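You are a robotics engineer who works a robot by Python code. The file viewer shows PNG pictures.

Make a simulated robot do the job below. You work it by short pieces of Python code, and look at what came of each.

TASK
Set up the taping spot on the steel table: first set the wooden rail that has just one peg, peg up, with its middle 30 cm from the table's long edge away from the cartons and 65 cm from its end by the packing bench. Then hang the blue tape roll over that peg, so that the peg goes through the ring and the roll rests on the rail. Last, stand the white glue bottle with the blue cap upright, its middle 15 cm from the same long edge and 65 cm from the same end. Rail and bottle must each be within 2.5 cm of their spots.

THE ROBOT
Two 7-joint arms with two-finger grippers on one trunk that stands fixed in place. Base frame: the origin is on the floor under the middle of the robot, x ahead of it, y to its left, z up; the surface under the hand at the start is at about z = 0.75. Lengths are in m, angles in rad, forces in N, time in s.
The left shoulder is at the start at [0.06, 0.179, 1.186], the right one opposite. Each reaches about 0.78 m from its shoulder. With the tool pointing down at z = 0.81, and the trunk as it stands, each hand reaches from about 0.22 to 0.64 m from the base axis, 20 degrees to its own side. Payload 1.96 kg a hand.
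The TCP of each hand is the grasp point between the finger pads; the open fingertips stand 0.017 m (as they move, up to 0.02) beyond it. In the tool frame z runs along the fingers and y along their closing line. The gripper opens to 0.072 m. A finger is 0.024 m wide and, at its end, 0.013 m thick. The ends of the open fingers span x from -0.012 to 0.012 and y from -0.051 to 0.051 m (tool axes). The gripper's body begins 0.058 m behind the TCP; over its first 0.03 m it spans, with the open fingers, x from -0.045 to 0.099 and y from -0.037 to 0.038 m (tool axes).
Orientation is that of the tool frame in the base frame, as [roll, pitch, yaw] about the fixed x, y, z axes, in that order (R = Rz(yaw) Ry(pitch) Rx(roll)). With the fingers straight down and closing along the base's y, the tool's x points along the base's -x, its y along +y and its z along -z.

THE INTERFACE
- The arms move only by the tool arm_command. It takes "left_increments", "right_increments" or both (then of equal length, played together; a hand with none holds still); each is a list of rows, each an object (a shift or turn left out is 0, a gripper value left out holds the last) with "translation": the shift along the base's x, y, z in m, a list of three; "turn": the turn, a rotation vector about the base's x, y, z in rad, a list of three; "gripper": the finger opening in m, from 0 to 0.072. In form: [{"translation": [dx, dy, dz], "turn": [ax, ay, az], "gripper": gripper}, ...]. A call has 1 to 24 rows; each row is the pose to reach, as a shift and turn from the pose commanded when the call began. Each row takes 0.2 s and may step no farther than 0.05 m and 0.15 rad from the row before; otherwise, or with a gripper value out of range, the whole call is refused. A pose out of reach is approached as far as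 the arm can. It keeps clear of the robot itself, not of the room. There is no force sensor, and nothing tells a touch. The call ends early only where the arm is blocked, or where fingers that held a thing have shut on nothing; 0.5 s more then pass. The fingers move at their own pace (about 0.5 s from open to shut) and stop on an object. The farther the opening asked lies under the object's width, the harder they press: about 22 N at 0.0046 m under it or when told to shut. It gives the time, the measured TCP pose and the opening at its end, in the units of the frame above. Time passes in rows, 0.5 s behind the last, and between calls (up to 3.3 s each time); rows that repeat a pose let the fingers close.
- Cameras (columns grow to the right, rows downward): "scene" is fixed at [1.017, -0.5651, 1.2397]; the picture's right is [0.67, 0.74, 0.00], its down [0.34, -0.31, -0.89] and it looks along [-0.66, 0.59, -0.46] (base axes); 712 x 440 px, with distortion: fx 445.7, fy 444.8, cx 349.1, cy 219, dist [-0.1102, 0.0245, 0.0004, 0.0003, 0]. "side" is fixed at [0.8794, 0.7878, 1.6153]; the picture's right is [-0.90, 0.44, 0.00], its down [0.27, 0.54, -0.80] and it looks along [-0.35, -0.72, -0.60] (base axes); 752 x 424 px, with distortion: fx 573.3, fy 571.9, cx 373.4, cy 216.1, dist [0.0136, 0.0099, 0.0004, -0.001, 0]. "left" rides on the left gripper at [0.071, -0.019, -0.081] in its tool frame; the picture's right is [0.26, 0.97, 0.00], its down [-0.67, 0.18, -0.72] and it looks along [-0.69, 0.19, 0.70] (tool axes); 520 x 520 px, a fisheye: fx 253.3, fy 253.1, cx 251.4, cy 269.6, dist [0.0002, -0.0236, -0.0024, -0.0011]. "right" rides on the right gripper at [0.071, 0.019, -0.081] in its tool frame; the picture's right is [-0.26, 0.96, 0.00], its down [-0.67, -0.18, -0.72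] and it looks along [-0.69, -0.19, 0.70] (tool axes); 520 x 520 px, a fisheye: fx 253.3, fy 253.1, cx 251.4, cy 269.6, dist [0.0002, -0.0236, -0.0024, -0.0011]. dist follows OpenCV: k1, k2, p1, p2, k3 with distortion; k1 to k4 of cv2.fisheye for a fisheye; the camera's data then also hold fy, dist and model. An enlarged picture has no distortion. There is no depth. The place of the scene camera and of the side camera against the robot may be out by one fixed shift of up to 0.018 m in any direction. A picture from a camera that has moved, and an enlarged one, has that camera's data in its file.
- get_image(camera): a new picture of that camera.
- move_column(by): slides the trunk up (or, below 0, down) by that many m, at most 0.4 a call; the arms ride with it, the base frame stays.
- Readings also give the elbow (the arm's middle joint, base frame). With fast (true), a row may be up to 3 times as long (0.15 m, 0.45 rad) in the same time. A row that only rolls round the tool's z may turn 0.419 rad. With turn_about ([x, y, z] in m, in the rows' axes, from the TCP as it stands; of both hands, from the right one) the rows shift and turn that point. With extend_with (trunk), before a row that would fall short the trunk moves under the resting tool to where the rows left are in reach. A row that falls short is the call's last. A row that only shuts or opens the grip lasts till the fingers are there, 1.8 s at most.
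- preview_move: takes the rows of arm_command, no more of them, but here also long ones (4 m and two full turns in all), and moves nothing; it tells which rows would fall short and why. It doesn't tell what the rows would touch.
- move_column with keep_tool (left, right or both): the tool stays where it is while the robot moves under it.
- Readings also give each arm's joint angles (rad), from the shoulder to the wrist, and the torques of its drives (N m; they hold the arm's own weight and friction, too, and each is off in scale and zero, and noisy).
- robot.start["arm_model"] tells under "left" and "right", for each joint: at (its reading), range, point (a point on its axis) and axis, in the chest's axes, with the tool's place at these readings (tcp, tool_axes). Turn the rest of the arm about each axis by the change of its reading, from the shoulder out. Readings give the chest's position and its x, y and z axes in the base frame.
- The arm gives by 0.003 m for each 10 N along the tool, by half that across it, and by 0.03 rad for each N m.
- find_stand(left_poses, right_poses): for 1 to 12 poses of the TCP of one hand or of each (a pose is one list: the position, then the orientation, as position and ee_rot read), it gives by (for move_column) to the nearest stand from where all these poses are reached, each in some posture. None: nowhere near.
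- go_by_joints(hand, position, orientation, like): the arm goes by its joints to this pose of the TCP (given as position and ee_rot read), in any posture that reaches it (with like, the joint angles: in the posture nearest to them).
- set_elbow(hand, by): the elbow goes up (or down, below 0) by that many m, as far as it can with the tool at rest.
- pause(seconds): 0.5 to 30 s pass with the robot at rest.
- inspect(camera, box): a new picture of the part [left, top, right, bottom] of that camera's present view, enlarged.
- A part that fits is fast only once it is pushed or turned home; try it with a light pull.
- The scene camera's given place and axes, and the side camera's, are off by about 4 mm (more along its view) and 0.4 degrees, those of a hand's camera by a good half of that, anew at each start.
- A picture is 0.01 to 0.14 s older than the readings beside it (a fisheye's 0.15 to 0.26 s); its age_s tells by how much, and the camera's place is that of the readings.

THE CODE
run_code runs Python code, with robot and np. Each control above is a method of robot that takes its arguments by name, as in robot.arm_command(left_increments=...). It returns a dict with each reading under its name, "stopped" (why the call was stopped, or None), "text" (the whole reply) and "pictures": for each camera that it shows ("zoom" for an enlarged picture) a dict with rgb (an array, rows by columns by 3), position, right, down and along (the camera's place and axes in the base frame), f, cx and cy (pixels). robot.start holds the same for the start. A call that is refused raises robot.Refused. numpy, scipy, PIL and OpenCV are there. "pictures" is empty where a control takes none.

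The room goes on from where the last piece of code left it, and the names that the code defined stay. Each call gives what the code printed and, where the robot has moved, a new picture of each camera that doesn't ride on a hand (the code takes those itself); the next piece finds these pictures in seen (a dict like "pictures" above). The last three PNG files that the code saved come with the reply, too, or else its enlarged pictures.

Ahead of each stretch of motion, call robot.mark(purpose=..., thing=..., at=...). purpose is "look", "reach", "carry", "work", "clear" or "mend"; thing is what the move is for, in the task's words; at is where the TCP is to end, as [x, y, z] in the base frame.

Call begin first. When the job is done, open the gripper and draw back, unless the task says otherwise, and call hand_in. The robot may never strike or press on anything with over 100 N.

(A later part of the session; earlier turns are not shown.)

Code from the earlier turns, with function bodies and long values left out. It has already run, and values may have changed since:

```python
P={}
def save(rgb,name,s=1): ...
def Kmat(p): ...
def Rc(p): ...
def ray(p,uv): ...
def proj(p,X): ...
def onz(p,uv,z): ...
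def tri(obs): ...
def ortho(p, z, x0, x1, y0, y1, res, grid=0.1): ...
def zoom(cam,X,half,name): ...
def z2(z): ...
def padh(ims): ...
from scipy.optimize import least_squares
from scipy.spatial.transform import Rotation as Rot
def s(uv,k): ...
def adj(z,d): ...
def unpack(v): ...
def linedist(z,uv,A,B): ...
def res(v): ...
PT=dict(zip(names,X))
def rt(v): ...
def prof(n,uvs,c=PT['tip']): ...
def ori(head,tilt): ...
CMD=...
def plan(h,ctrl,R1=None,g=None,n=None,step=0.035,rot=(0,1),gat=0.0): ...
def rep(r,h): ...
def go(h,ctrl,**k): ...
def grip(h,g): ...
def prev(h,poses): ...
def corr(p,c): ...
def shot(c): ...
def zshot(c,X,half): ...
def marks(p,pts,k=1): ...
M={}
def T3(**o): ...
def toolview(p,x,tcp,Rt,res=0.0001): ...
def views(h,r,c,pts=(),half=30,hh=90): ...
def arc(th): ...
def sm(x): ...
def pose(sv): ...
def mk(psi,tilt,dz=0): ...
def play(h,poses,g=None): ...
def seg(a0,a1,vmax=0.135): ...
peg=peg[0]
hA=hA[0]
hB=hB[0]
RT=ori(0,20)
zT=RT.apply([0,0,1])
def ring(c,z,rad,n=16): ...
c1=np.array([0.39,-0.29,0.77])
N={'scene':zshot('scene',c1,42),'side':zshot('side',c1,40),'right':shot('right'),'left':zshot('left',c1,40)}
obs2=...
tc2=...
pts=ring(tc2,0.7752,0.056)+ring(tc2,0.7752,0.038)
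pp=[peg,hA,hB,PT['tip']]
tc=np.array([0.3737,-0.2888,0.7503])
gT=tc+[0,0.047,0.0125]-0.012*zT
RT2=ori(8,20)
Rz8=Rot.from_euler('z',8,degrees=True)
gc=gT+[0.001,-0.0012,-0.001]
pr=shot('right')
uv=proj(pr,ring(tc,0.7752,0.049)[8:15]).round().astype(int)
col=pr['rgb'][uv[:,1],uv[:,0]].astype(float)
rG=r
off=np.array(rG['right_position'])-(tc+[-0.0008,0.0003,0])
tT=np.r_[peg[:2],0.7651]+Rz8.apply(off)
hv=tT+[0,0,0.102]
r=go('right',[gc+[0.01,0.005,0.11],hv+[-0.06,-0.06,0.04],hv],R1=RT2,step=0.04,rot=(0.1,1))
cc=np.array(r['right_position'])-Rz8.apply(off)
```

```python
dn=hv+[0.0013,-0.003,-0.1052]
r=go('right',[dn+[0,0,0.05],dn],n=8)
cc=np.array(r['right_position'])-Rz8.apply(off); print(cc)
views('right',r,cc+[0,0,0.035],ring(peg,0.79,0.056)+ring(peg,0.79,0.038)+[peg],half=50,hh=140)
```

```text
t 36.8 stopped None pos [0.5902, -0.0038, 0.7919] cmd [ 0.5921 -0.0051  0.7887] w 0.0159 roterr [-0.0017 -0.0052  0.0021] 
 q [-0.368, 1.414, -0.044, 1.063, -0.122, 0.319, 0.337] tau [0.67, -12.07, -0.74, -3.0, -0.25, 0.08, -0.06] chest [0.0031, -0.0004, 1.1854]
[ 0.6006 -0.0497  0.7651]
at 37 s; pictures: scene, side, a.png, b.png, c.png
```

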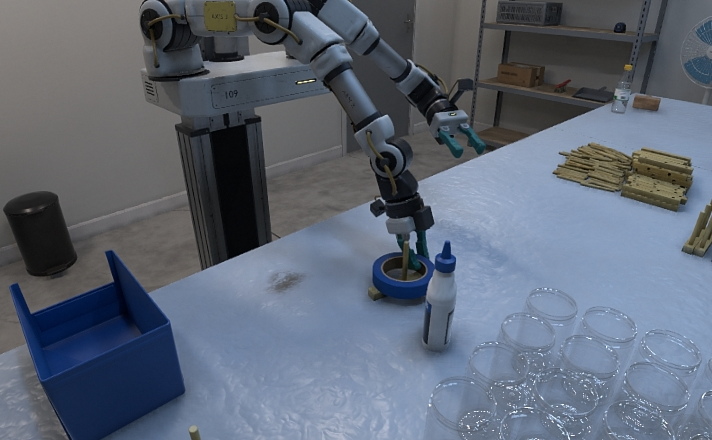

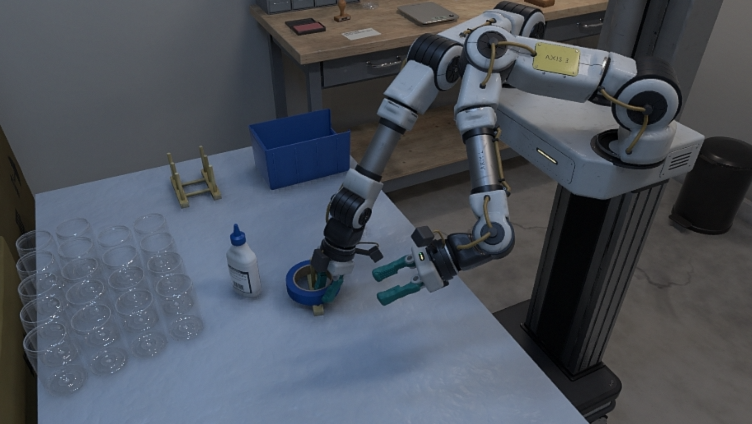

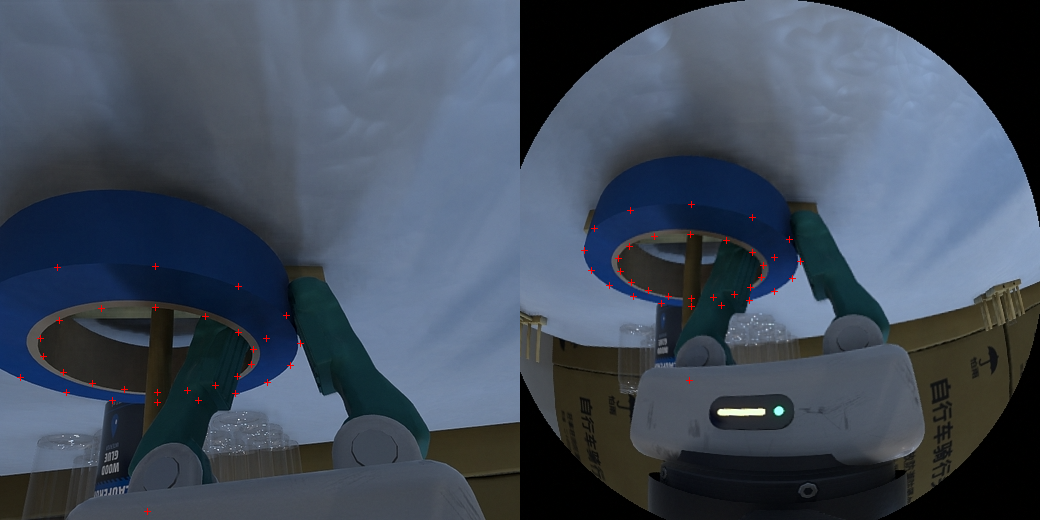

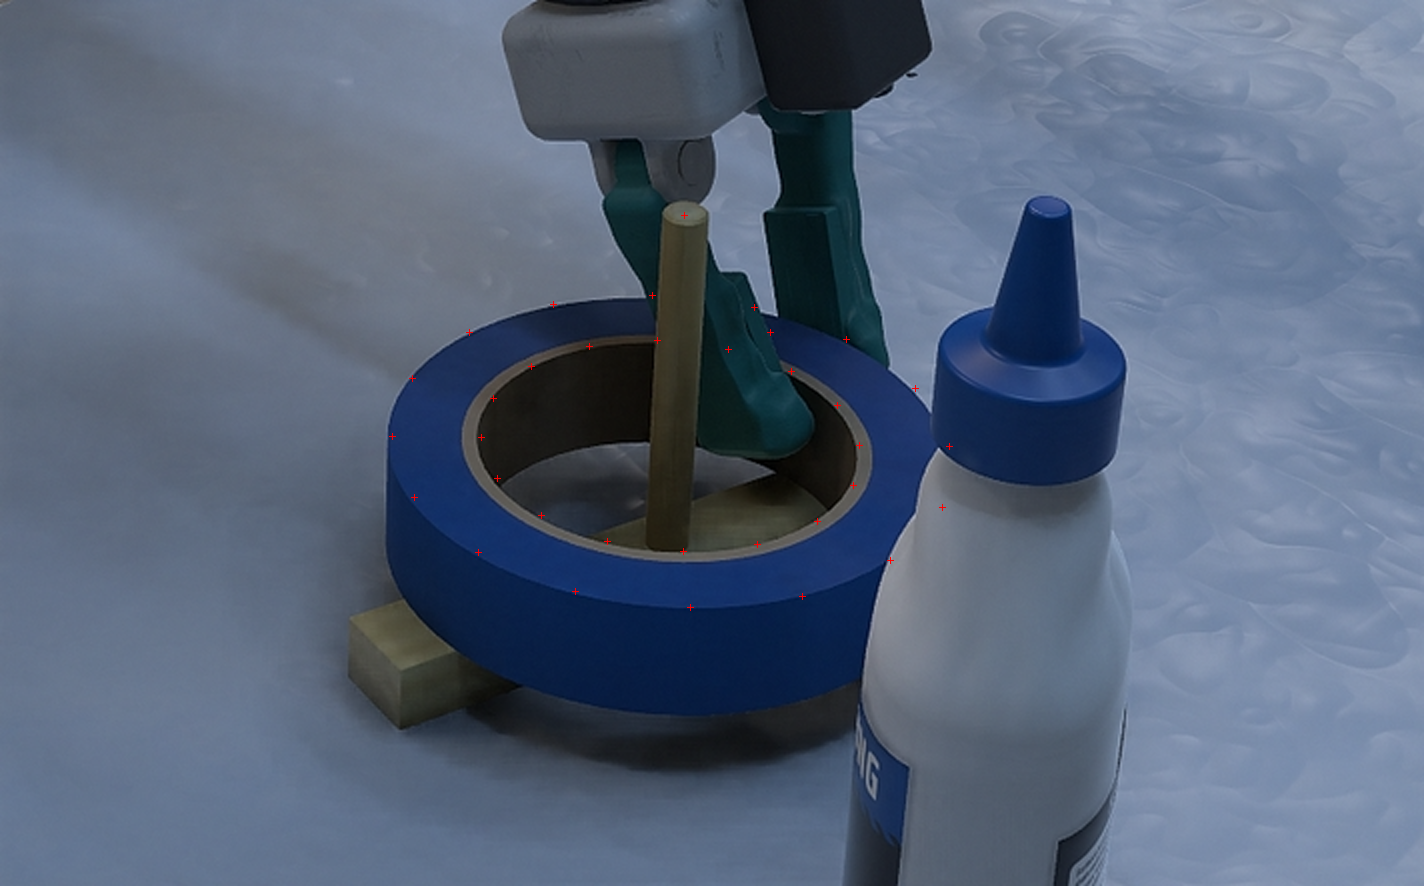

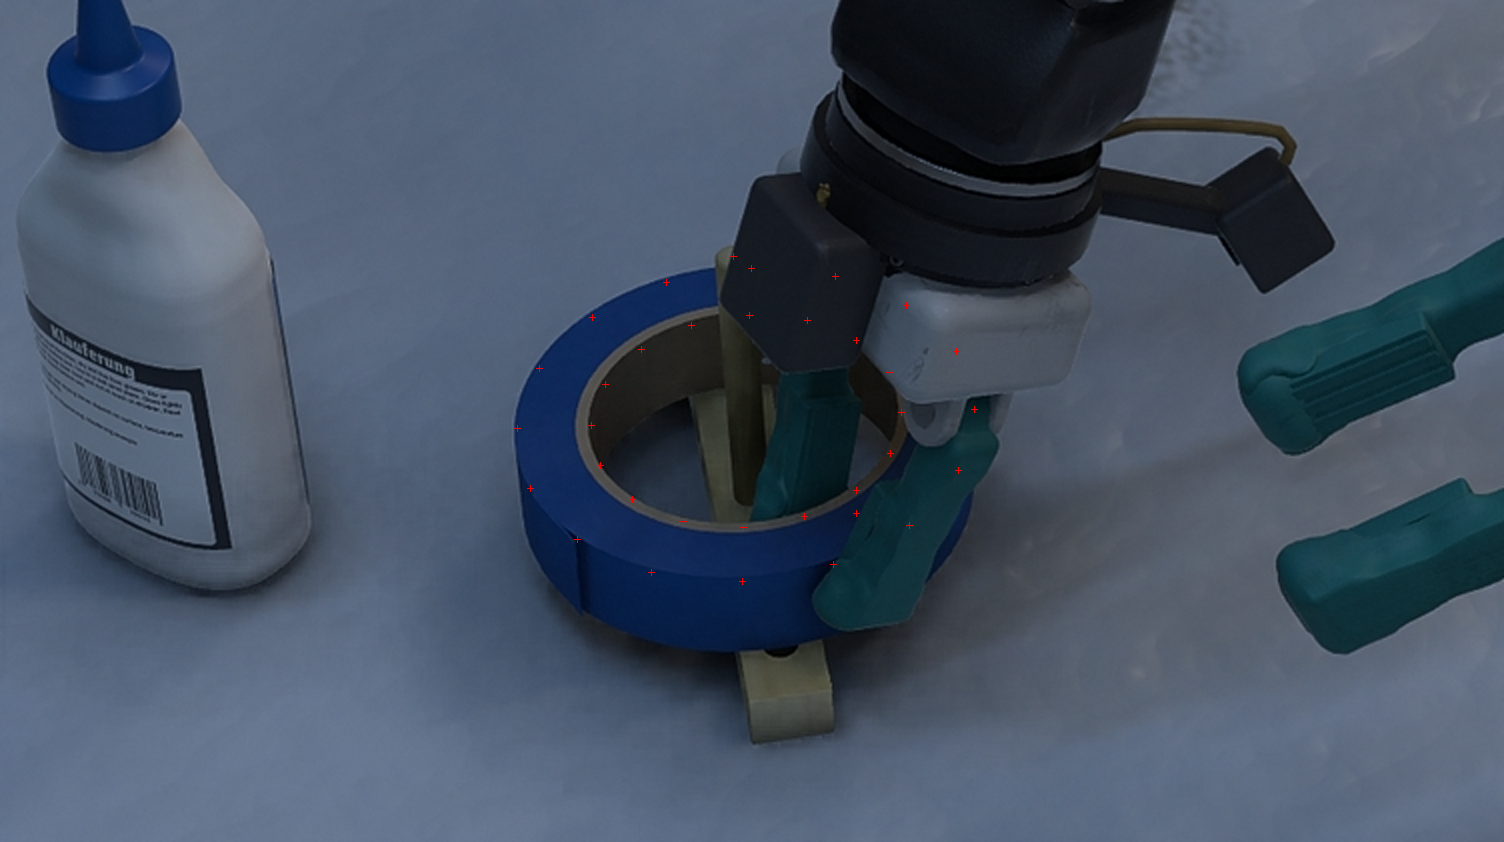

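```python
cap=np.array([0.727,-0.1146,0.8905]); RB=ori(6,55); zB=RB.apply([0,0,1]); gB=cap+0.004*zB
up=dn+[-0.004,0.001,0.105]
robot.mark(purpose='clear',thing='blue tape roll',at=[float(x) for x in up])
grip('right',0.036)
go('right',[up],n=6)
robot.mark(purpose='reach',thing='white glue bottle with the blue cap',at=[float(x) for x in gB])
r=go('right',[up+[0,-0.02,0.05],gB-0.115*zB,gB-0.055*zB],R1=RB,g=0.058,rot=(0,0.9))
views('right',r,[0.67,-0.09,0.86],ring(peg,0.79,0.056)+[peg,PT['tip'],cap],half=80,hh=110)
```

```text
t 37.8 stopped None pos [0.5912, -0.006, 0.7901] cmd [ 0.5921 -0.0051  0.7887] w 0.036 roterr [ 0.0041  0.0017 -0.0005] 
 q [-0.358, 1.421, -0.033, 1.052, -0.122, 0.326, 0.326] tau [1.03, -14.3, -0.04, -3.68, -0.22, -0.23, -0.09] chest [0.0036, -0.0005, 1.1852]
t 39.2 stopped None pos [0.5874, -0.0034, 0.895] cmd [ 0.5881 -0.0041  0.8937] w 0.036 roterr [ 0.0041  0.0017 -0.0005] 
 q [-0.363, 1.079, -0.03, 1.33, -0.119, 0.391, 0.316] tau [0.26, -13.0, -0.35, -4.16, -0.2, -0.16, -0.13] chest [0.0035, -0.0005, 1.1853]
t 41.6 stopped None pos [0.6842, -0.1188, 0.9203] cmd [ 0.6855 -0.119   0.9198] w 0.058 roterr [ 0.0012  0.0031 -0.    ] 
 q [-0.206, 1.155, -0.161, 1.372, -0.169, -0.346, 0.302] tau [0.35, -13.64, -1.71, -4.23, -0.05, -0.91, -0.11] chest [0.004, -0.0006, 1.1859]
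at 42 s; pictures: scene, side, a.png, b.png, c.png
```

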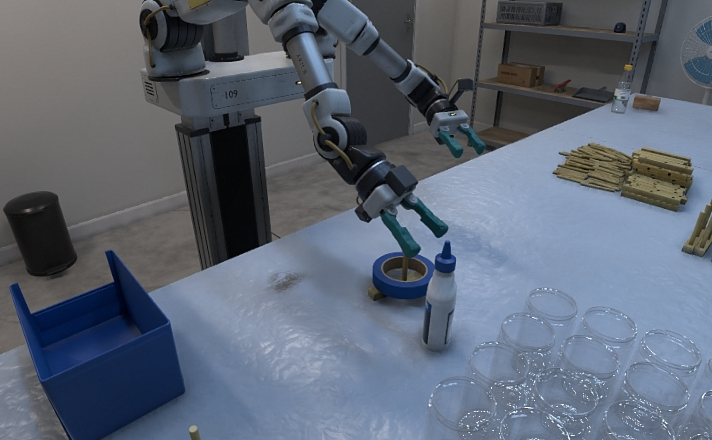

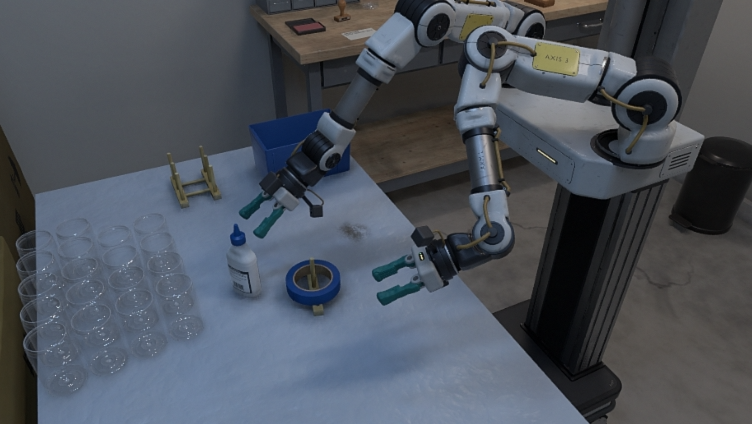

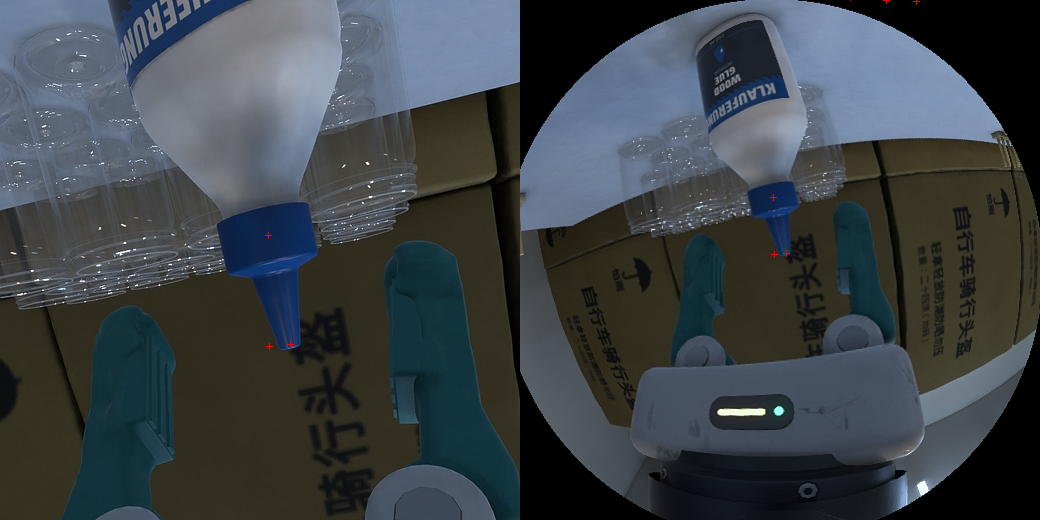

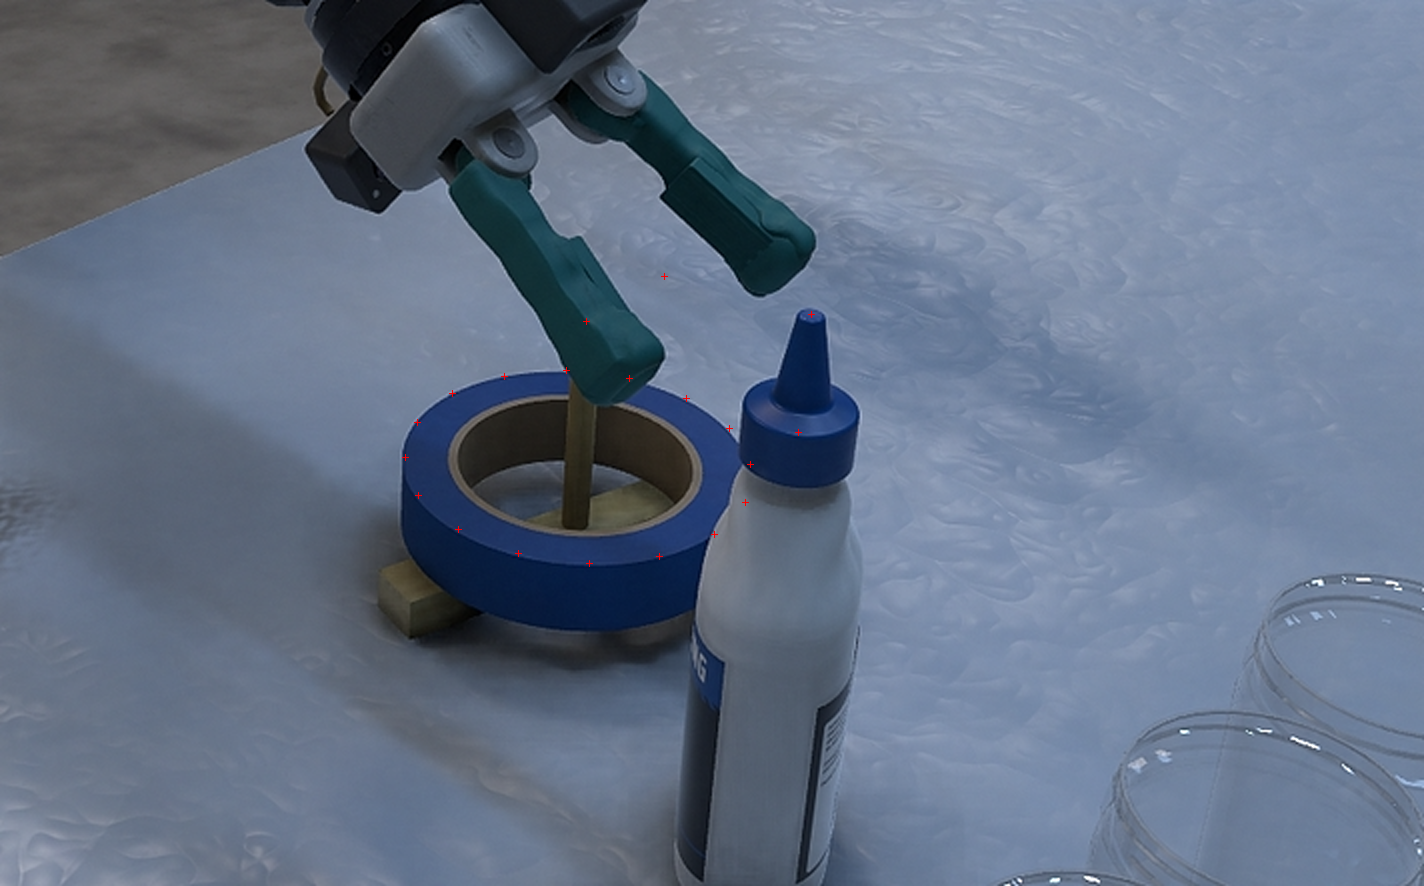

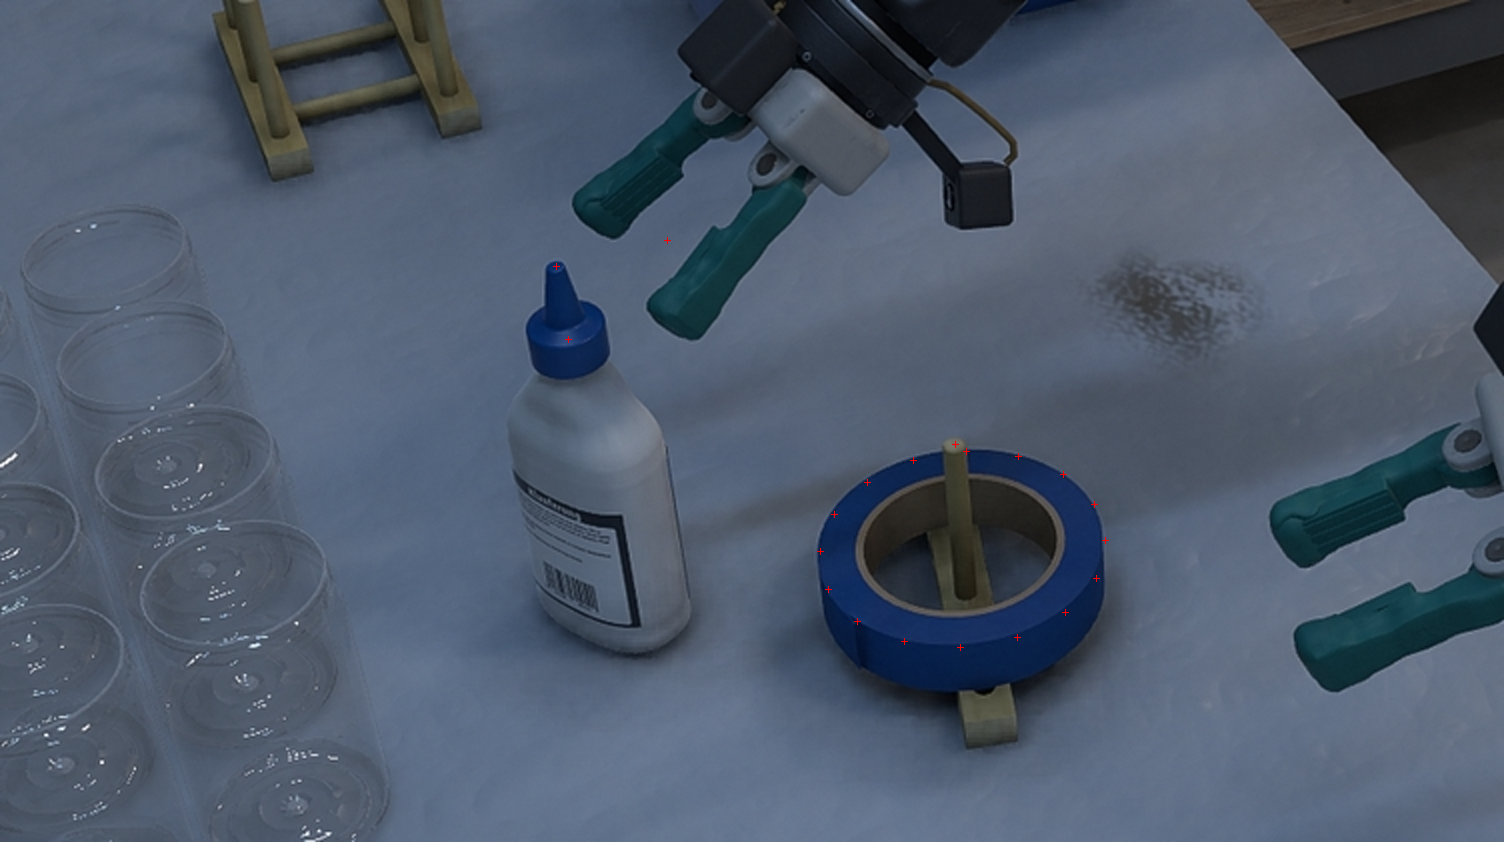

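```python
gBc=gB+[0.0012,-0.0003,-0.0003]
r=go('right',[gBc],g=0.046,n=5)
r=grip('right',0.020); rB=r
views('right',r,[0.727,-0.1146,0.85],[PT['tip'],cap],half=80,hh=110)
```

```text
t 43.1 stopped None pos [0.7299, -0.1151, 0.8887] cmd [ 0.7315 -0.1146  0.8879] w 0.0459 roterr [-0.0043 -0.0005 -0.0003] 
 q [-0.155, 1.405, -0.117, 0.962, -0.204, -0.192, 0.309] tau [0.81, -15.28, -0.8, -4.4, -0.13, -0.96, -0.16] chest [0.0041, -0.0005, 1.1859]
t 44.1 stopped None pos [0.7299, -0.1154, 0.8883] cmd [ 0.7315 -0.1146  0.8879] w 0.0238 roterr [-0.0043 -0.0005 -0.0003] 
 q [-0.154, 1.407, -0.115, 0.96, -0.206, -0.19, 0.309] tau [1.65, -14.13, -0.72, -4.31, -0.17, -0.86, -0.07] chest [0.0041, -0.0005, 1.1859]
at 44 s; pictures: scene, side, a.png, b.png, c.png
```

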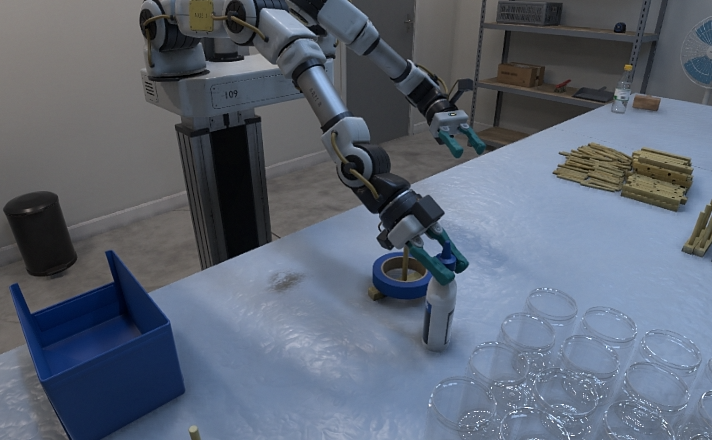

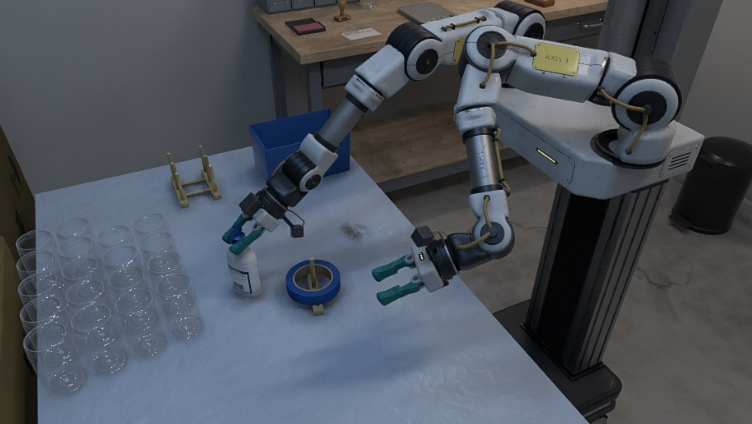

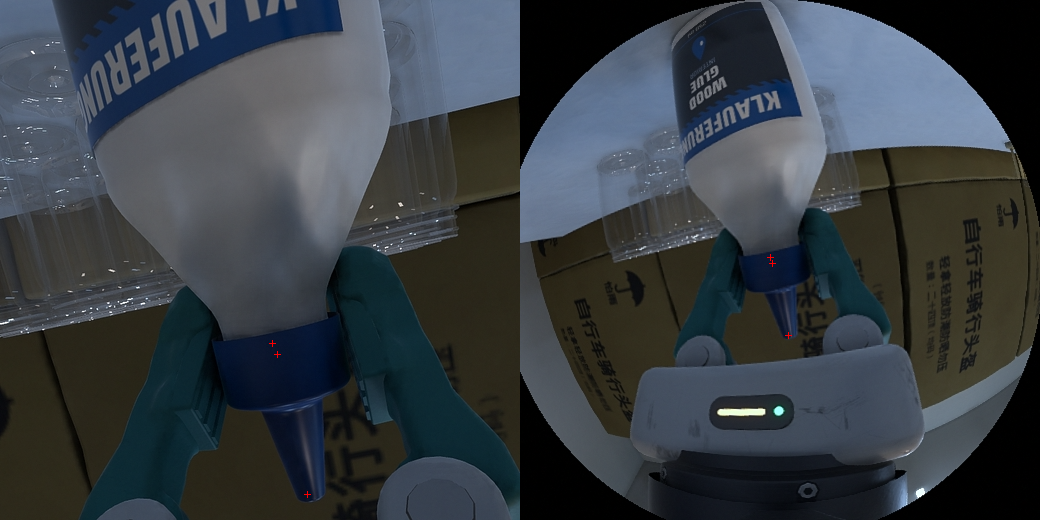

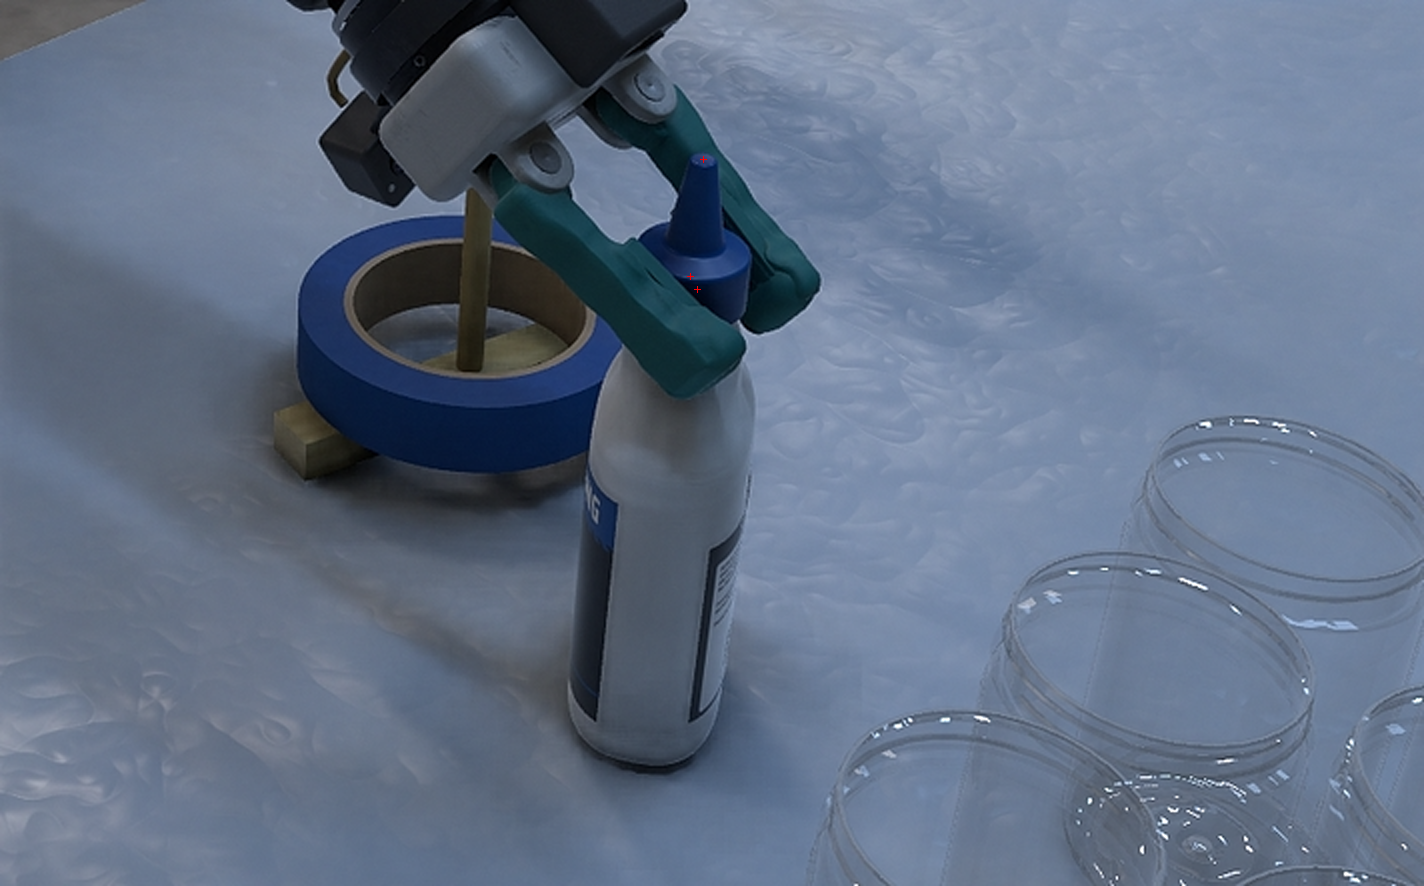

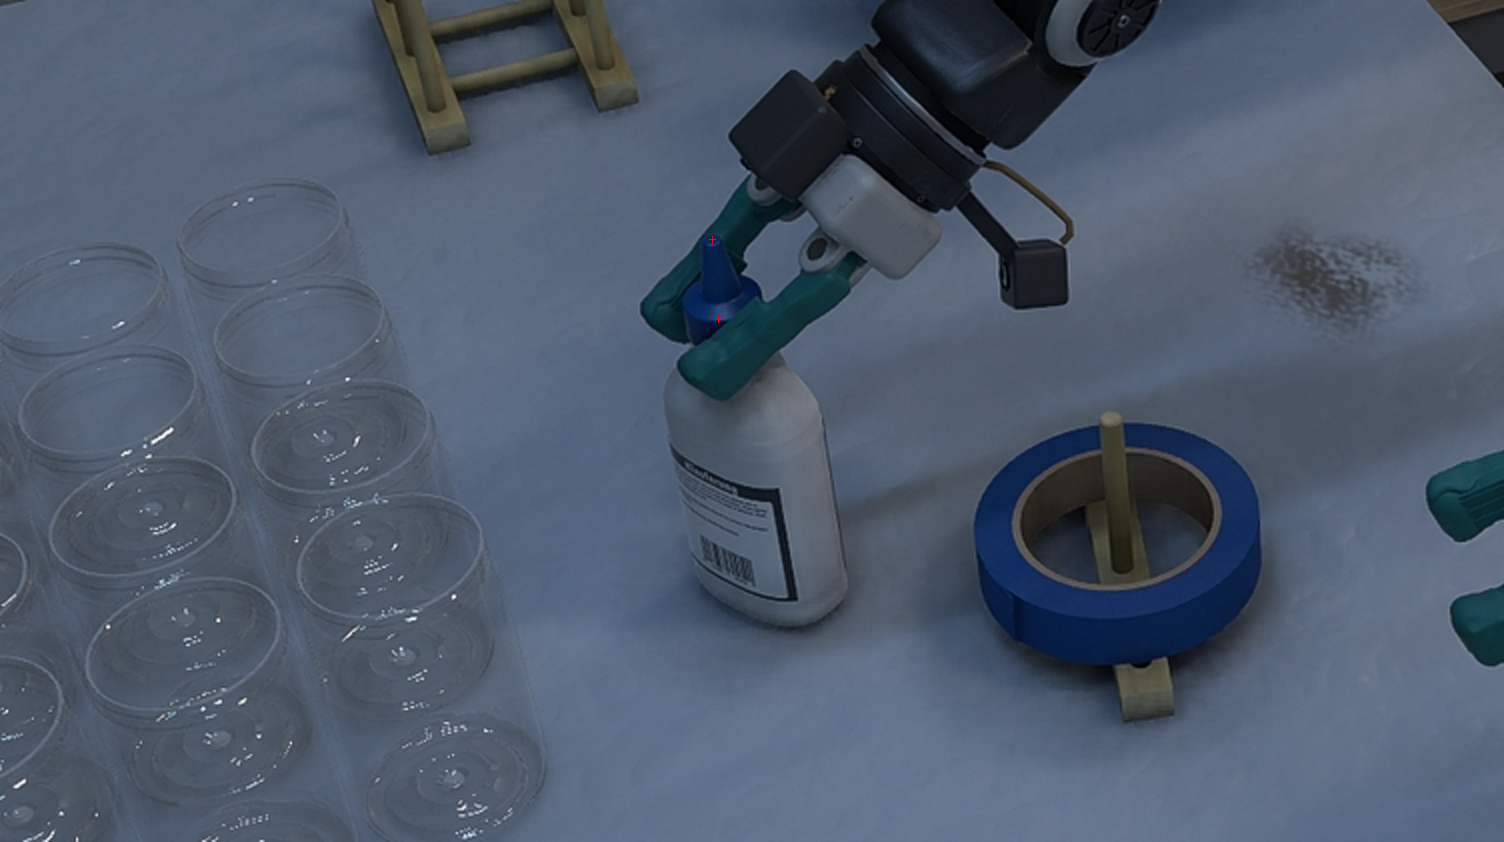

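```python
spotB=np.array([0.4515,-0.049,0.7503]); RB2=ori(18,55); Rz12=Rot.from_euler('z',12,degrees=True)
offB=np.array(rB['right_position'])-[0.727,-0.1146,0.7503]; tB=spotB+Rz12.apply(offB); print(tB)
ctrl=[gBc+[0,0,0.07],[0.65,-0.22,0.955],[0.47,-0.20,0.955],tB+[0,-0.01,0.05],tB+[0,0,0.018]]
rows,_=plan('right',ctrl,R1=RB2,n=18)
pp=np.array([w['translation'] for w in rows])+gBc
print(np.c_[pp,np.linalg.norm(pp[:,:2]-peg[:2],axis=1)])
assert np.linalg.norm(pp[:,:2]-peg[:2],axis=1).min()>0.11
t=robot.preview_move(right_increments=rows)['text']; print(t); assert 'every row' in t
robot.mark(purpose='carry',thing='white glue bottle with the blue cap',at=[float(x) for x in tB])
r=go('right',ctrl,R1=RB2,n=18,g=0.016)
cb=np.array(r['right_position'])-Rz12.apply(offB); print(cb)
foot=np.array([[0.7544,-0.126],[0.7495,-0.1102],[0.7386,-0.0948],[0.7263,-0.085],[0.7137,-0.0843],[0.7028,-0.093],[0.7235,-0.1426],[0.7352,-0.1458],[0.7466,-0.1398],[0.7148,-0.1324],[0.706,-0.1198],[0.7017,-0.1054]])
foot=np.c_[foot-[0.727,-0.1146],np.full(len(foot),0.0017)]
views('right',r,cb+[0,0,0.08],list(cb+Rz12.apply(foot))+[cb+[0,0,0.1752]],half=62,hh=110)
```

```text
[ 0.4545 -0.0492  0.8883]
[[ 0.7314 -0.1147  0.8913  0.1463]
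 [ 0.7301 -0.1161  0.9009  0.1459]
 [ 0.7248 -0.1215  0.9141  0.1438]
 [ 0.7128 -0.1314  0.9266  0.1394]
 [ 0.6943 -0.1432  0.9362  0.1331]
 [ 0.6703 -0.1541  0.9428  0.1267]
 [ 0.6423 -0.1623  0.947   0.1215]
 [ 0.6115 -0.1662  0.9491  0.1187]
 [ 0.5796 -0.1647  0.9494  0.1187]
 [ 0.5487 -0.1573  0.9481  0.1212]
 [ 0.5205 -0.1443  0.9454  0.1256]
 [ 0.4969 -0.127   0.9415  0.1308]
 [ 0.4789 -0.1074  0.9364  0.1359]
 [ 0.4665 -0.0878  0.9303  0.1404]
 [ 0.4591 -0.0704  0.9235  0.1438]
 [ 0.4556 -0.0575  0.9162  0.1459]
 [ 0.4546 -0.0507  0.9094  0.1466]
 [ 0.4545 -0.0492  0.9063  0.1467]]
every row is in reach
t 48.1 stopped None pos [0.4543, -0.0493, 0.9098] cmd [ 0.4545 -0.0492  0.9063] w 0.0238 roterr [0.0009 0.0002 0.0047] 
 q [-0.3, 0.88, 0.016, 2.279, 0.0, -0.979, -0.014] tau [1.27, -10.33, -0.06, -1.75, -0.22, -1.6, -0.1] chest [0.0036, -0.0004, 1.186]
[ 0.4513 -0.0491  0.7718]
at 48 s; pictures: scene, side, a.png, b.png, c.png
```

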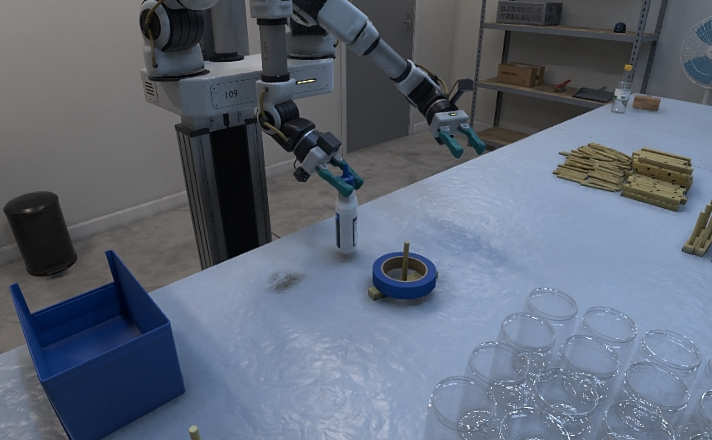

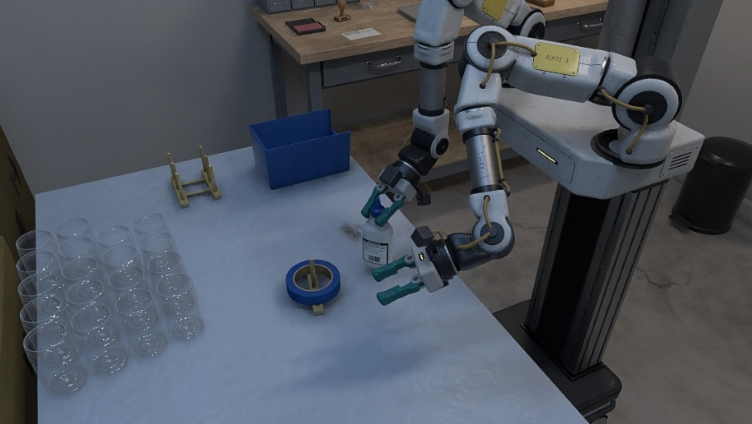

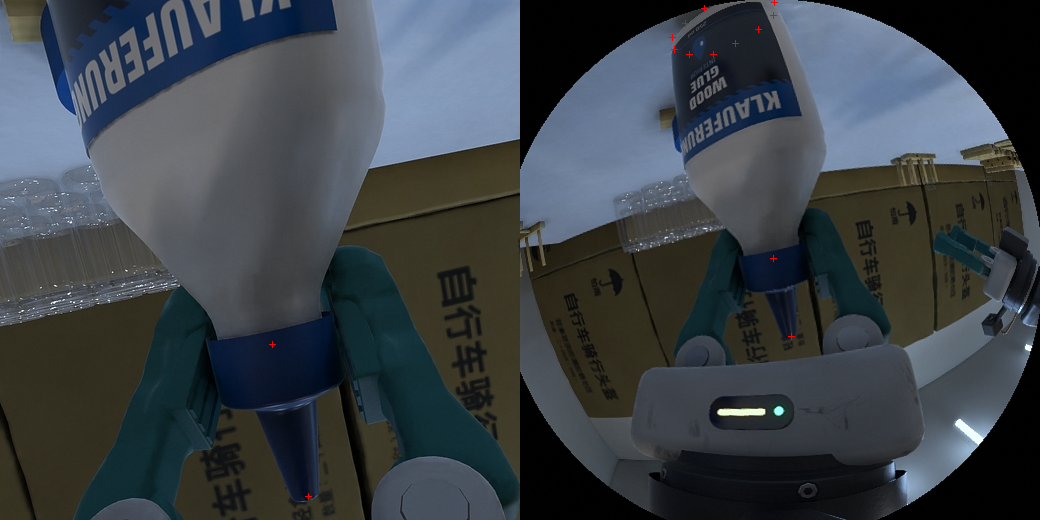

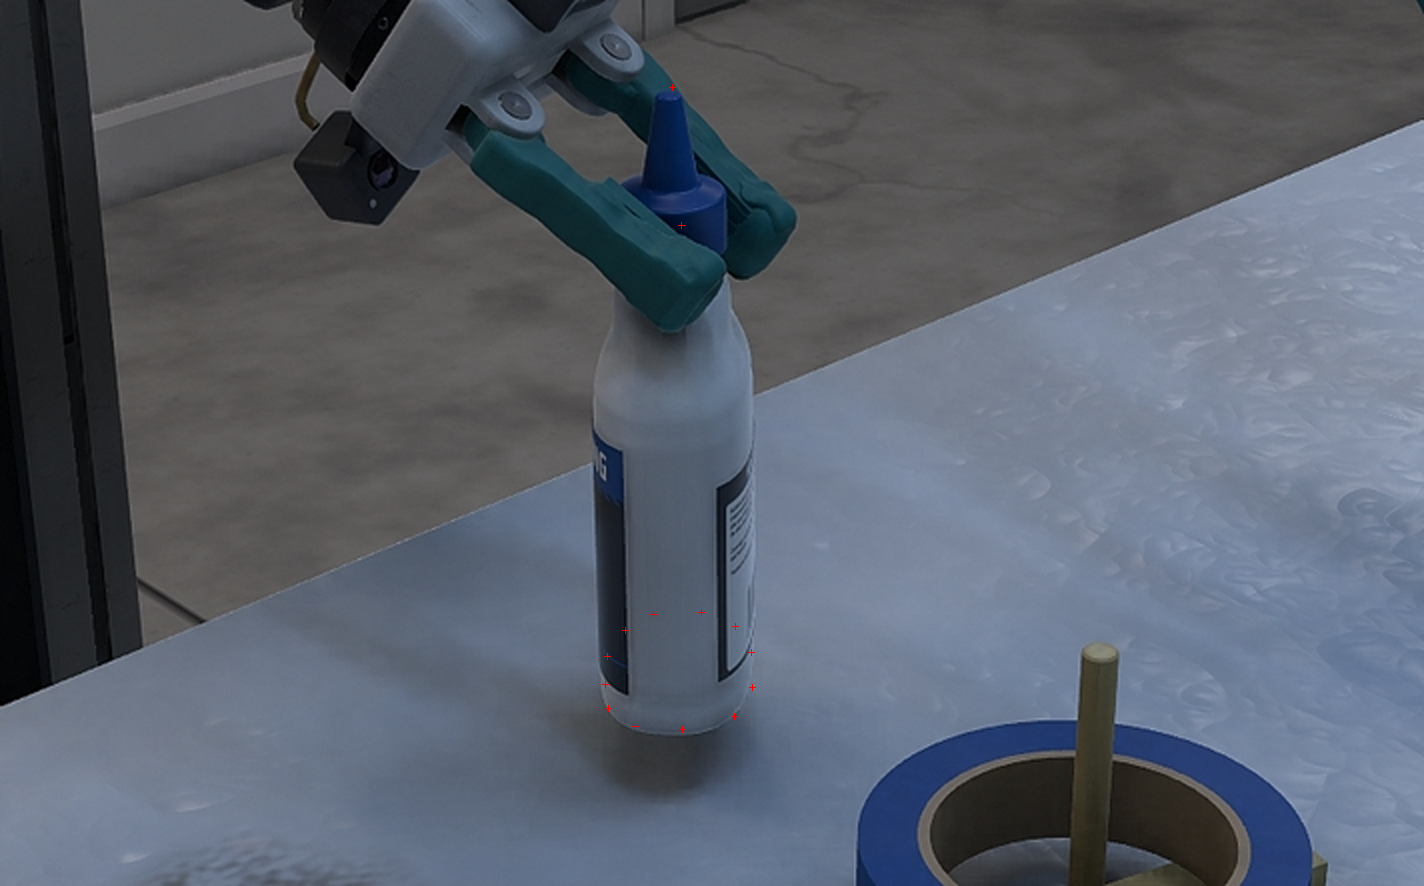

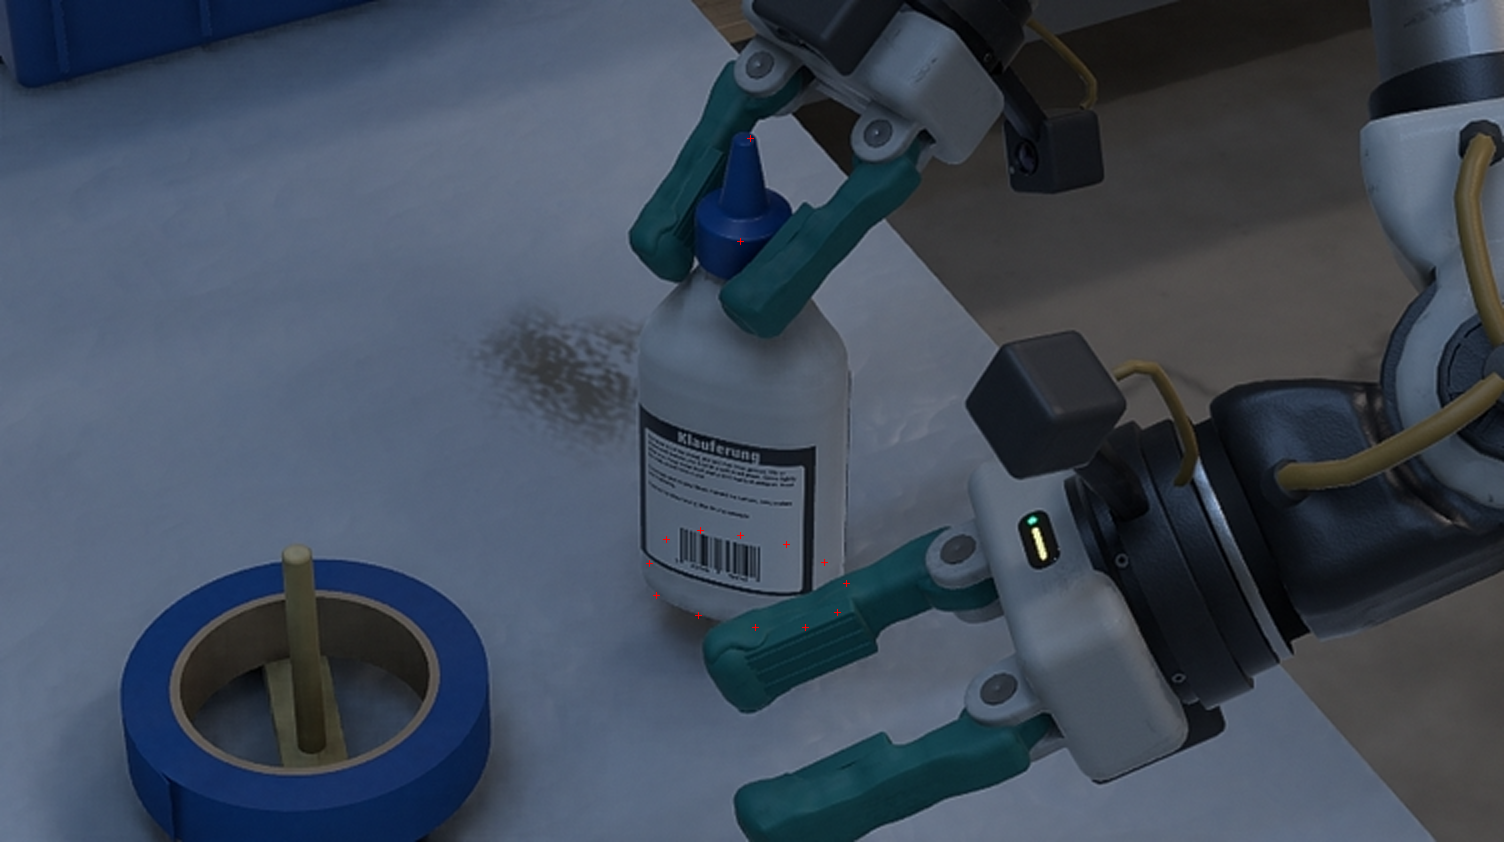

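```python
dB=CMD['right'][0]+[0,0,-0.0215]; zB2=RB2.apply([0,0,1])
endp=np.array([0.45,-0.19,1.0]); RE=ori(8,35)
cr=[dB-0.05*zB2+[0,0,0.025],dB+[-0.02,-0.015,0.115],endp]
keep=list(CMD['right']); CMD['right']=[dB,RB2,0.072]; rows,_=plan('right',cr,R1=RE); CMD['right']=keep
print(np.array([w['translation'] for w in rows])+dB)
rows=[{'translation':[0,0,-0.0215]}]+[{'translation':[w['translation'][0],w['translation'][1],w['translation'][2]-0.0215],'turn':w['turn']} for w in rows]
t=robot.preview_move(right_increments=rows)['text']; print(t); assert 'every row' in t
r=go('right',[dB],n=5)
assert r['right_position'][2]<0.8905
robot.mark(purpose='clear',thing='white glue bottle with the blue cap',at=[float(x) for x in endp])
grip('right',0.072)
r=go('right',cr,R1=RE)
M['scene']=zshot('scene',[0.525,-0.049,0.82],68);M['side']=zshot('side',[0.525,-0.049,0.82],62)
save(M['scene']['rgb'],'b.png',2);save(M['side']['rgb'],'c.png',2)
save(padh([shot('left')['rgb'],shot('right')['rgb']]),'a.png')
```

```text
[[ 0.4512 -0.0503  0.8896]
 [ 0.4433 -0.0533  0.9034]
 [ 0.4353 -0.0587  0.9251]
 [ 0.4315 -0.0696  0.9514]
 [ 0.4337 -0.0899  0.975 ]
 [ 0.4388 -0.1172  0.9896]
 [ 0.4436 -0.1447  0.9966]
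 [ 0.4471 -0.1681  0.9993]
 [ 0.4493 -0.1841  0.9999]
 [ 0.45   -0.19    1.    ]]
every row is in reach
t 49.5 stopped None pos [0.4542, -0.0492, 0.8874] cmd [ 0.4545 -0.0492  0.8848] w 0.0238 roterr [ 0.001  -0.0019  0.0059] 
 q [-0.3, 0.965, 0.016, 2.231, -0.002, -1.021, -0.016] tau [1.2, -8.22, 0.0, -0.33, -0.18, -0.17, -0.05] chest [0.003, 0.0014, 1.1857]
t 50.4 stopped None pos [0.4539, -0.0498, 0.8862] cmd [ 0.4545 -0.0492  0.8848] w 0.0714 roterr [ 0.002  -0.0015 -0.0004] 
 q [-0.302, 0.97, 0.017, 2.229, 0.007, -1.019, -0.016] tau [0.6, -10.06, 0.79, -1.15, -0.17, -0.97, -0.15] chest [0.0031, 0.0013, 1.1856]
t 52.9 stopped None pos [0.4496, -0.1926, 1.0035] cmd [ 0.45 -0.19  1.  ] w 0.0714 roterr [-0.0028 -0.0015 -0.0011] 
 q [0.234, 0.34, 0.14, 2.379, -0.52, -0.197, 0.286] tau [1.0, -7.29, 1.13, -3.17, -0.24, -0.66, -0.06] chest [0.0024, -0.0006, 1.1857]
at 53 s; pictures: scene, side, b.png, c.png, a.png
```

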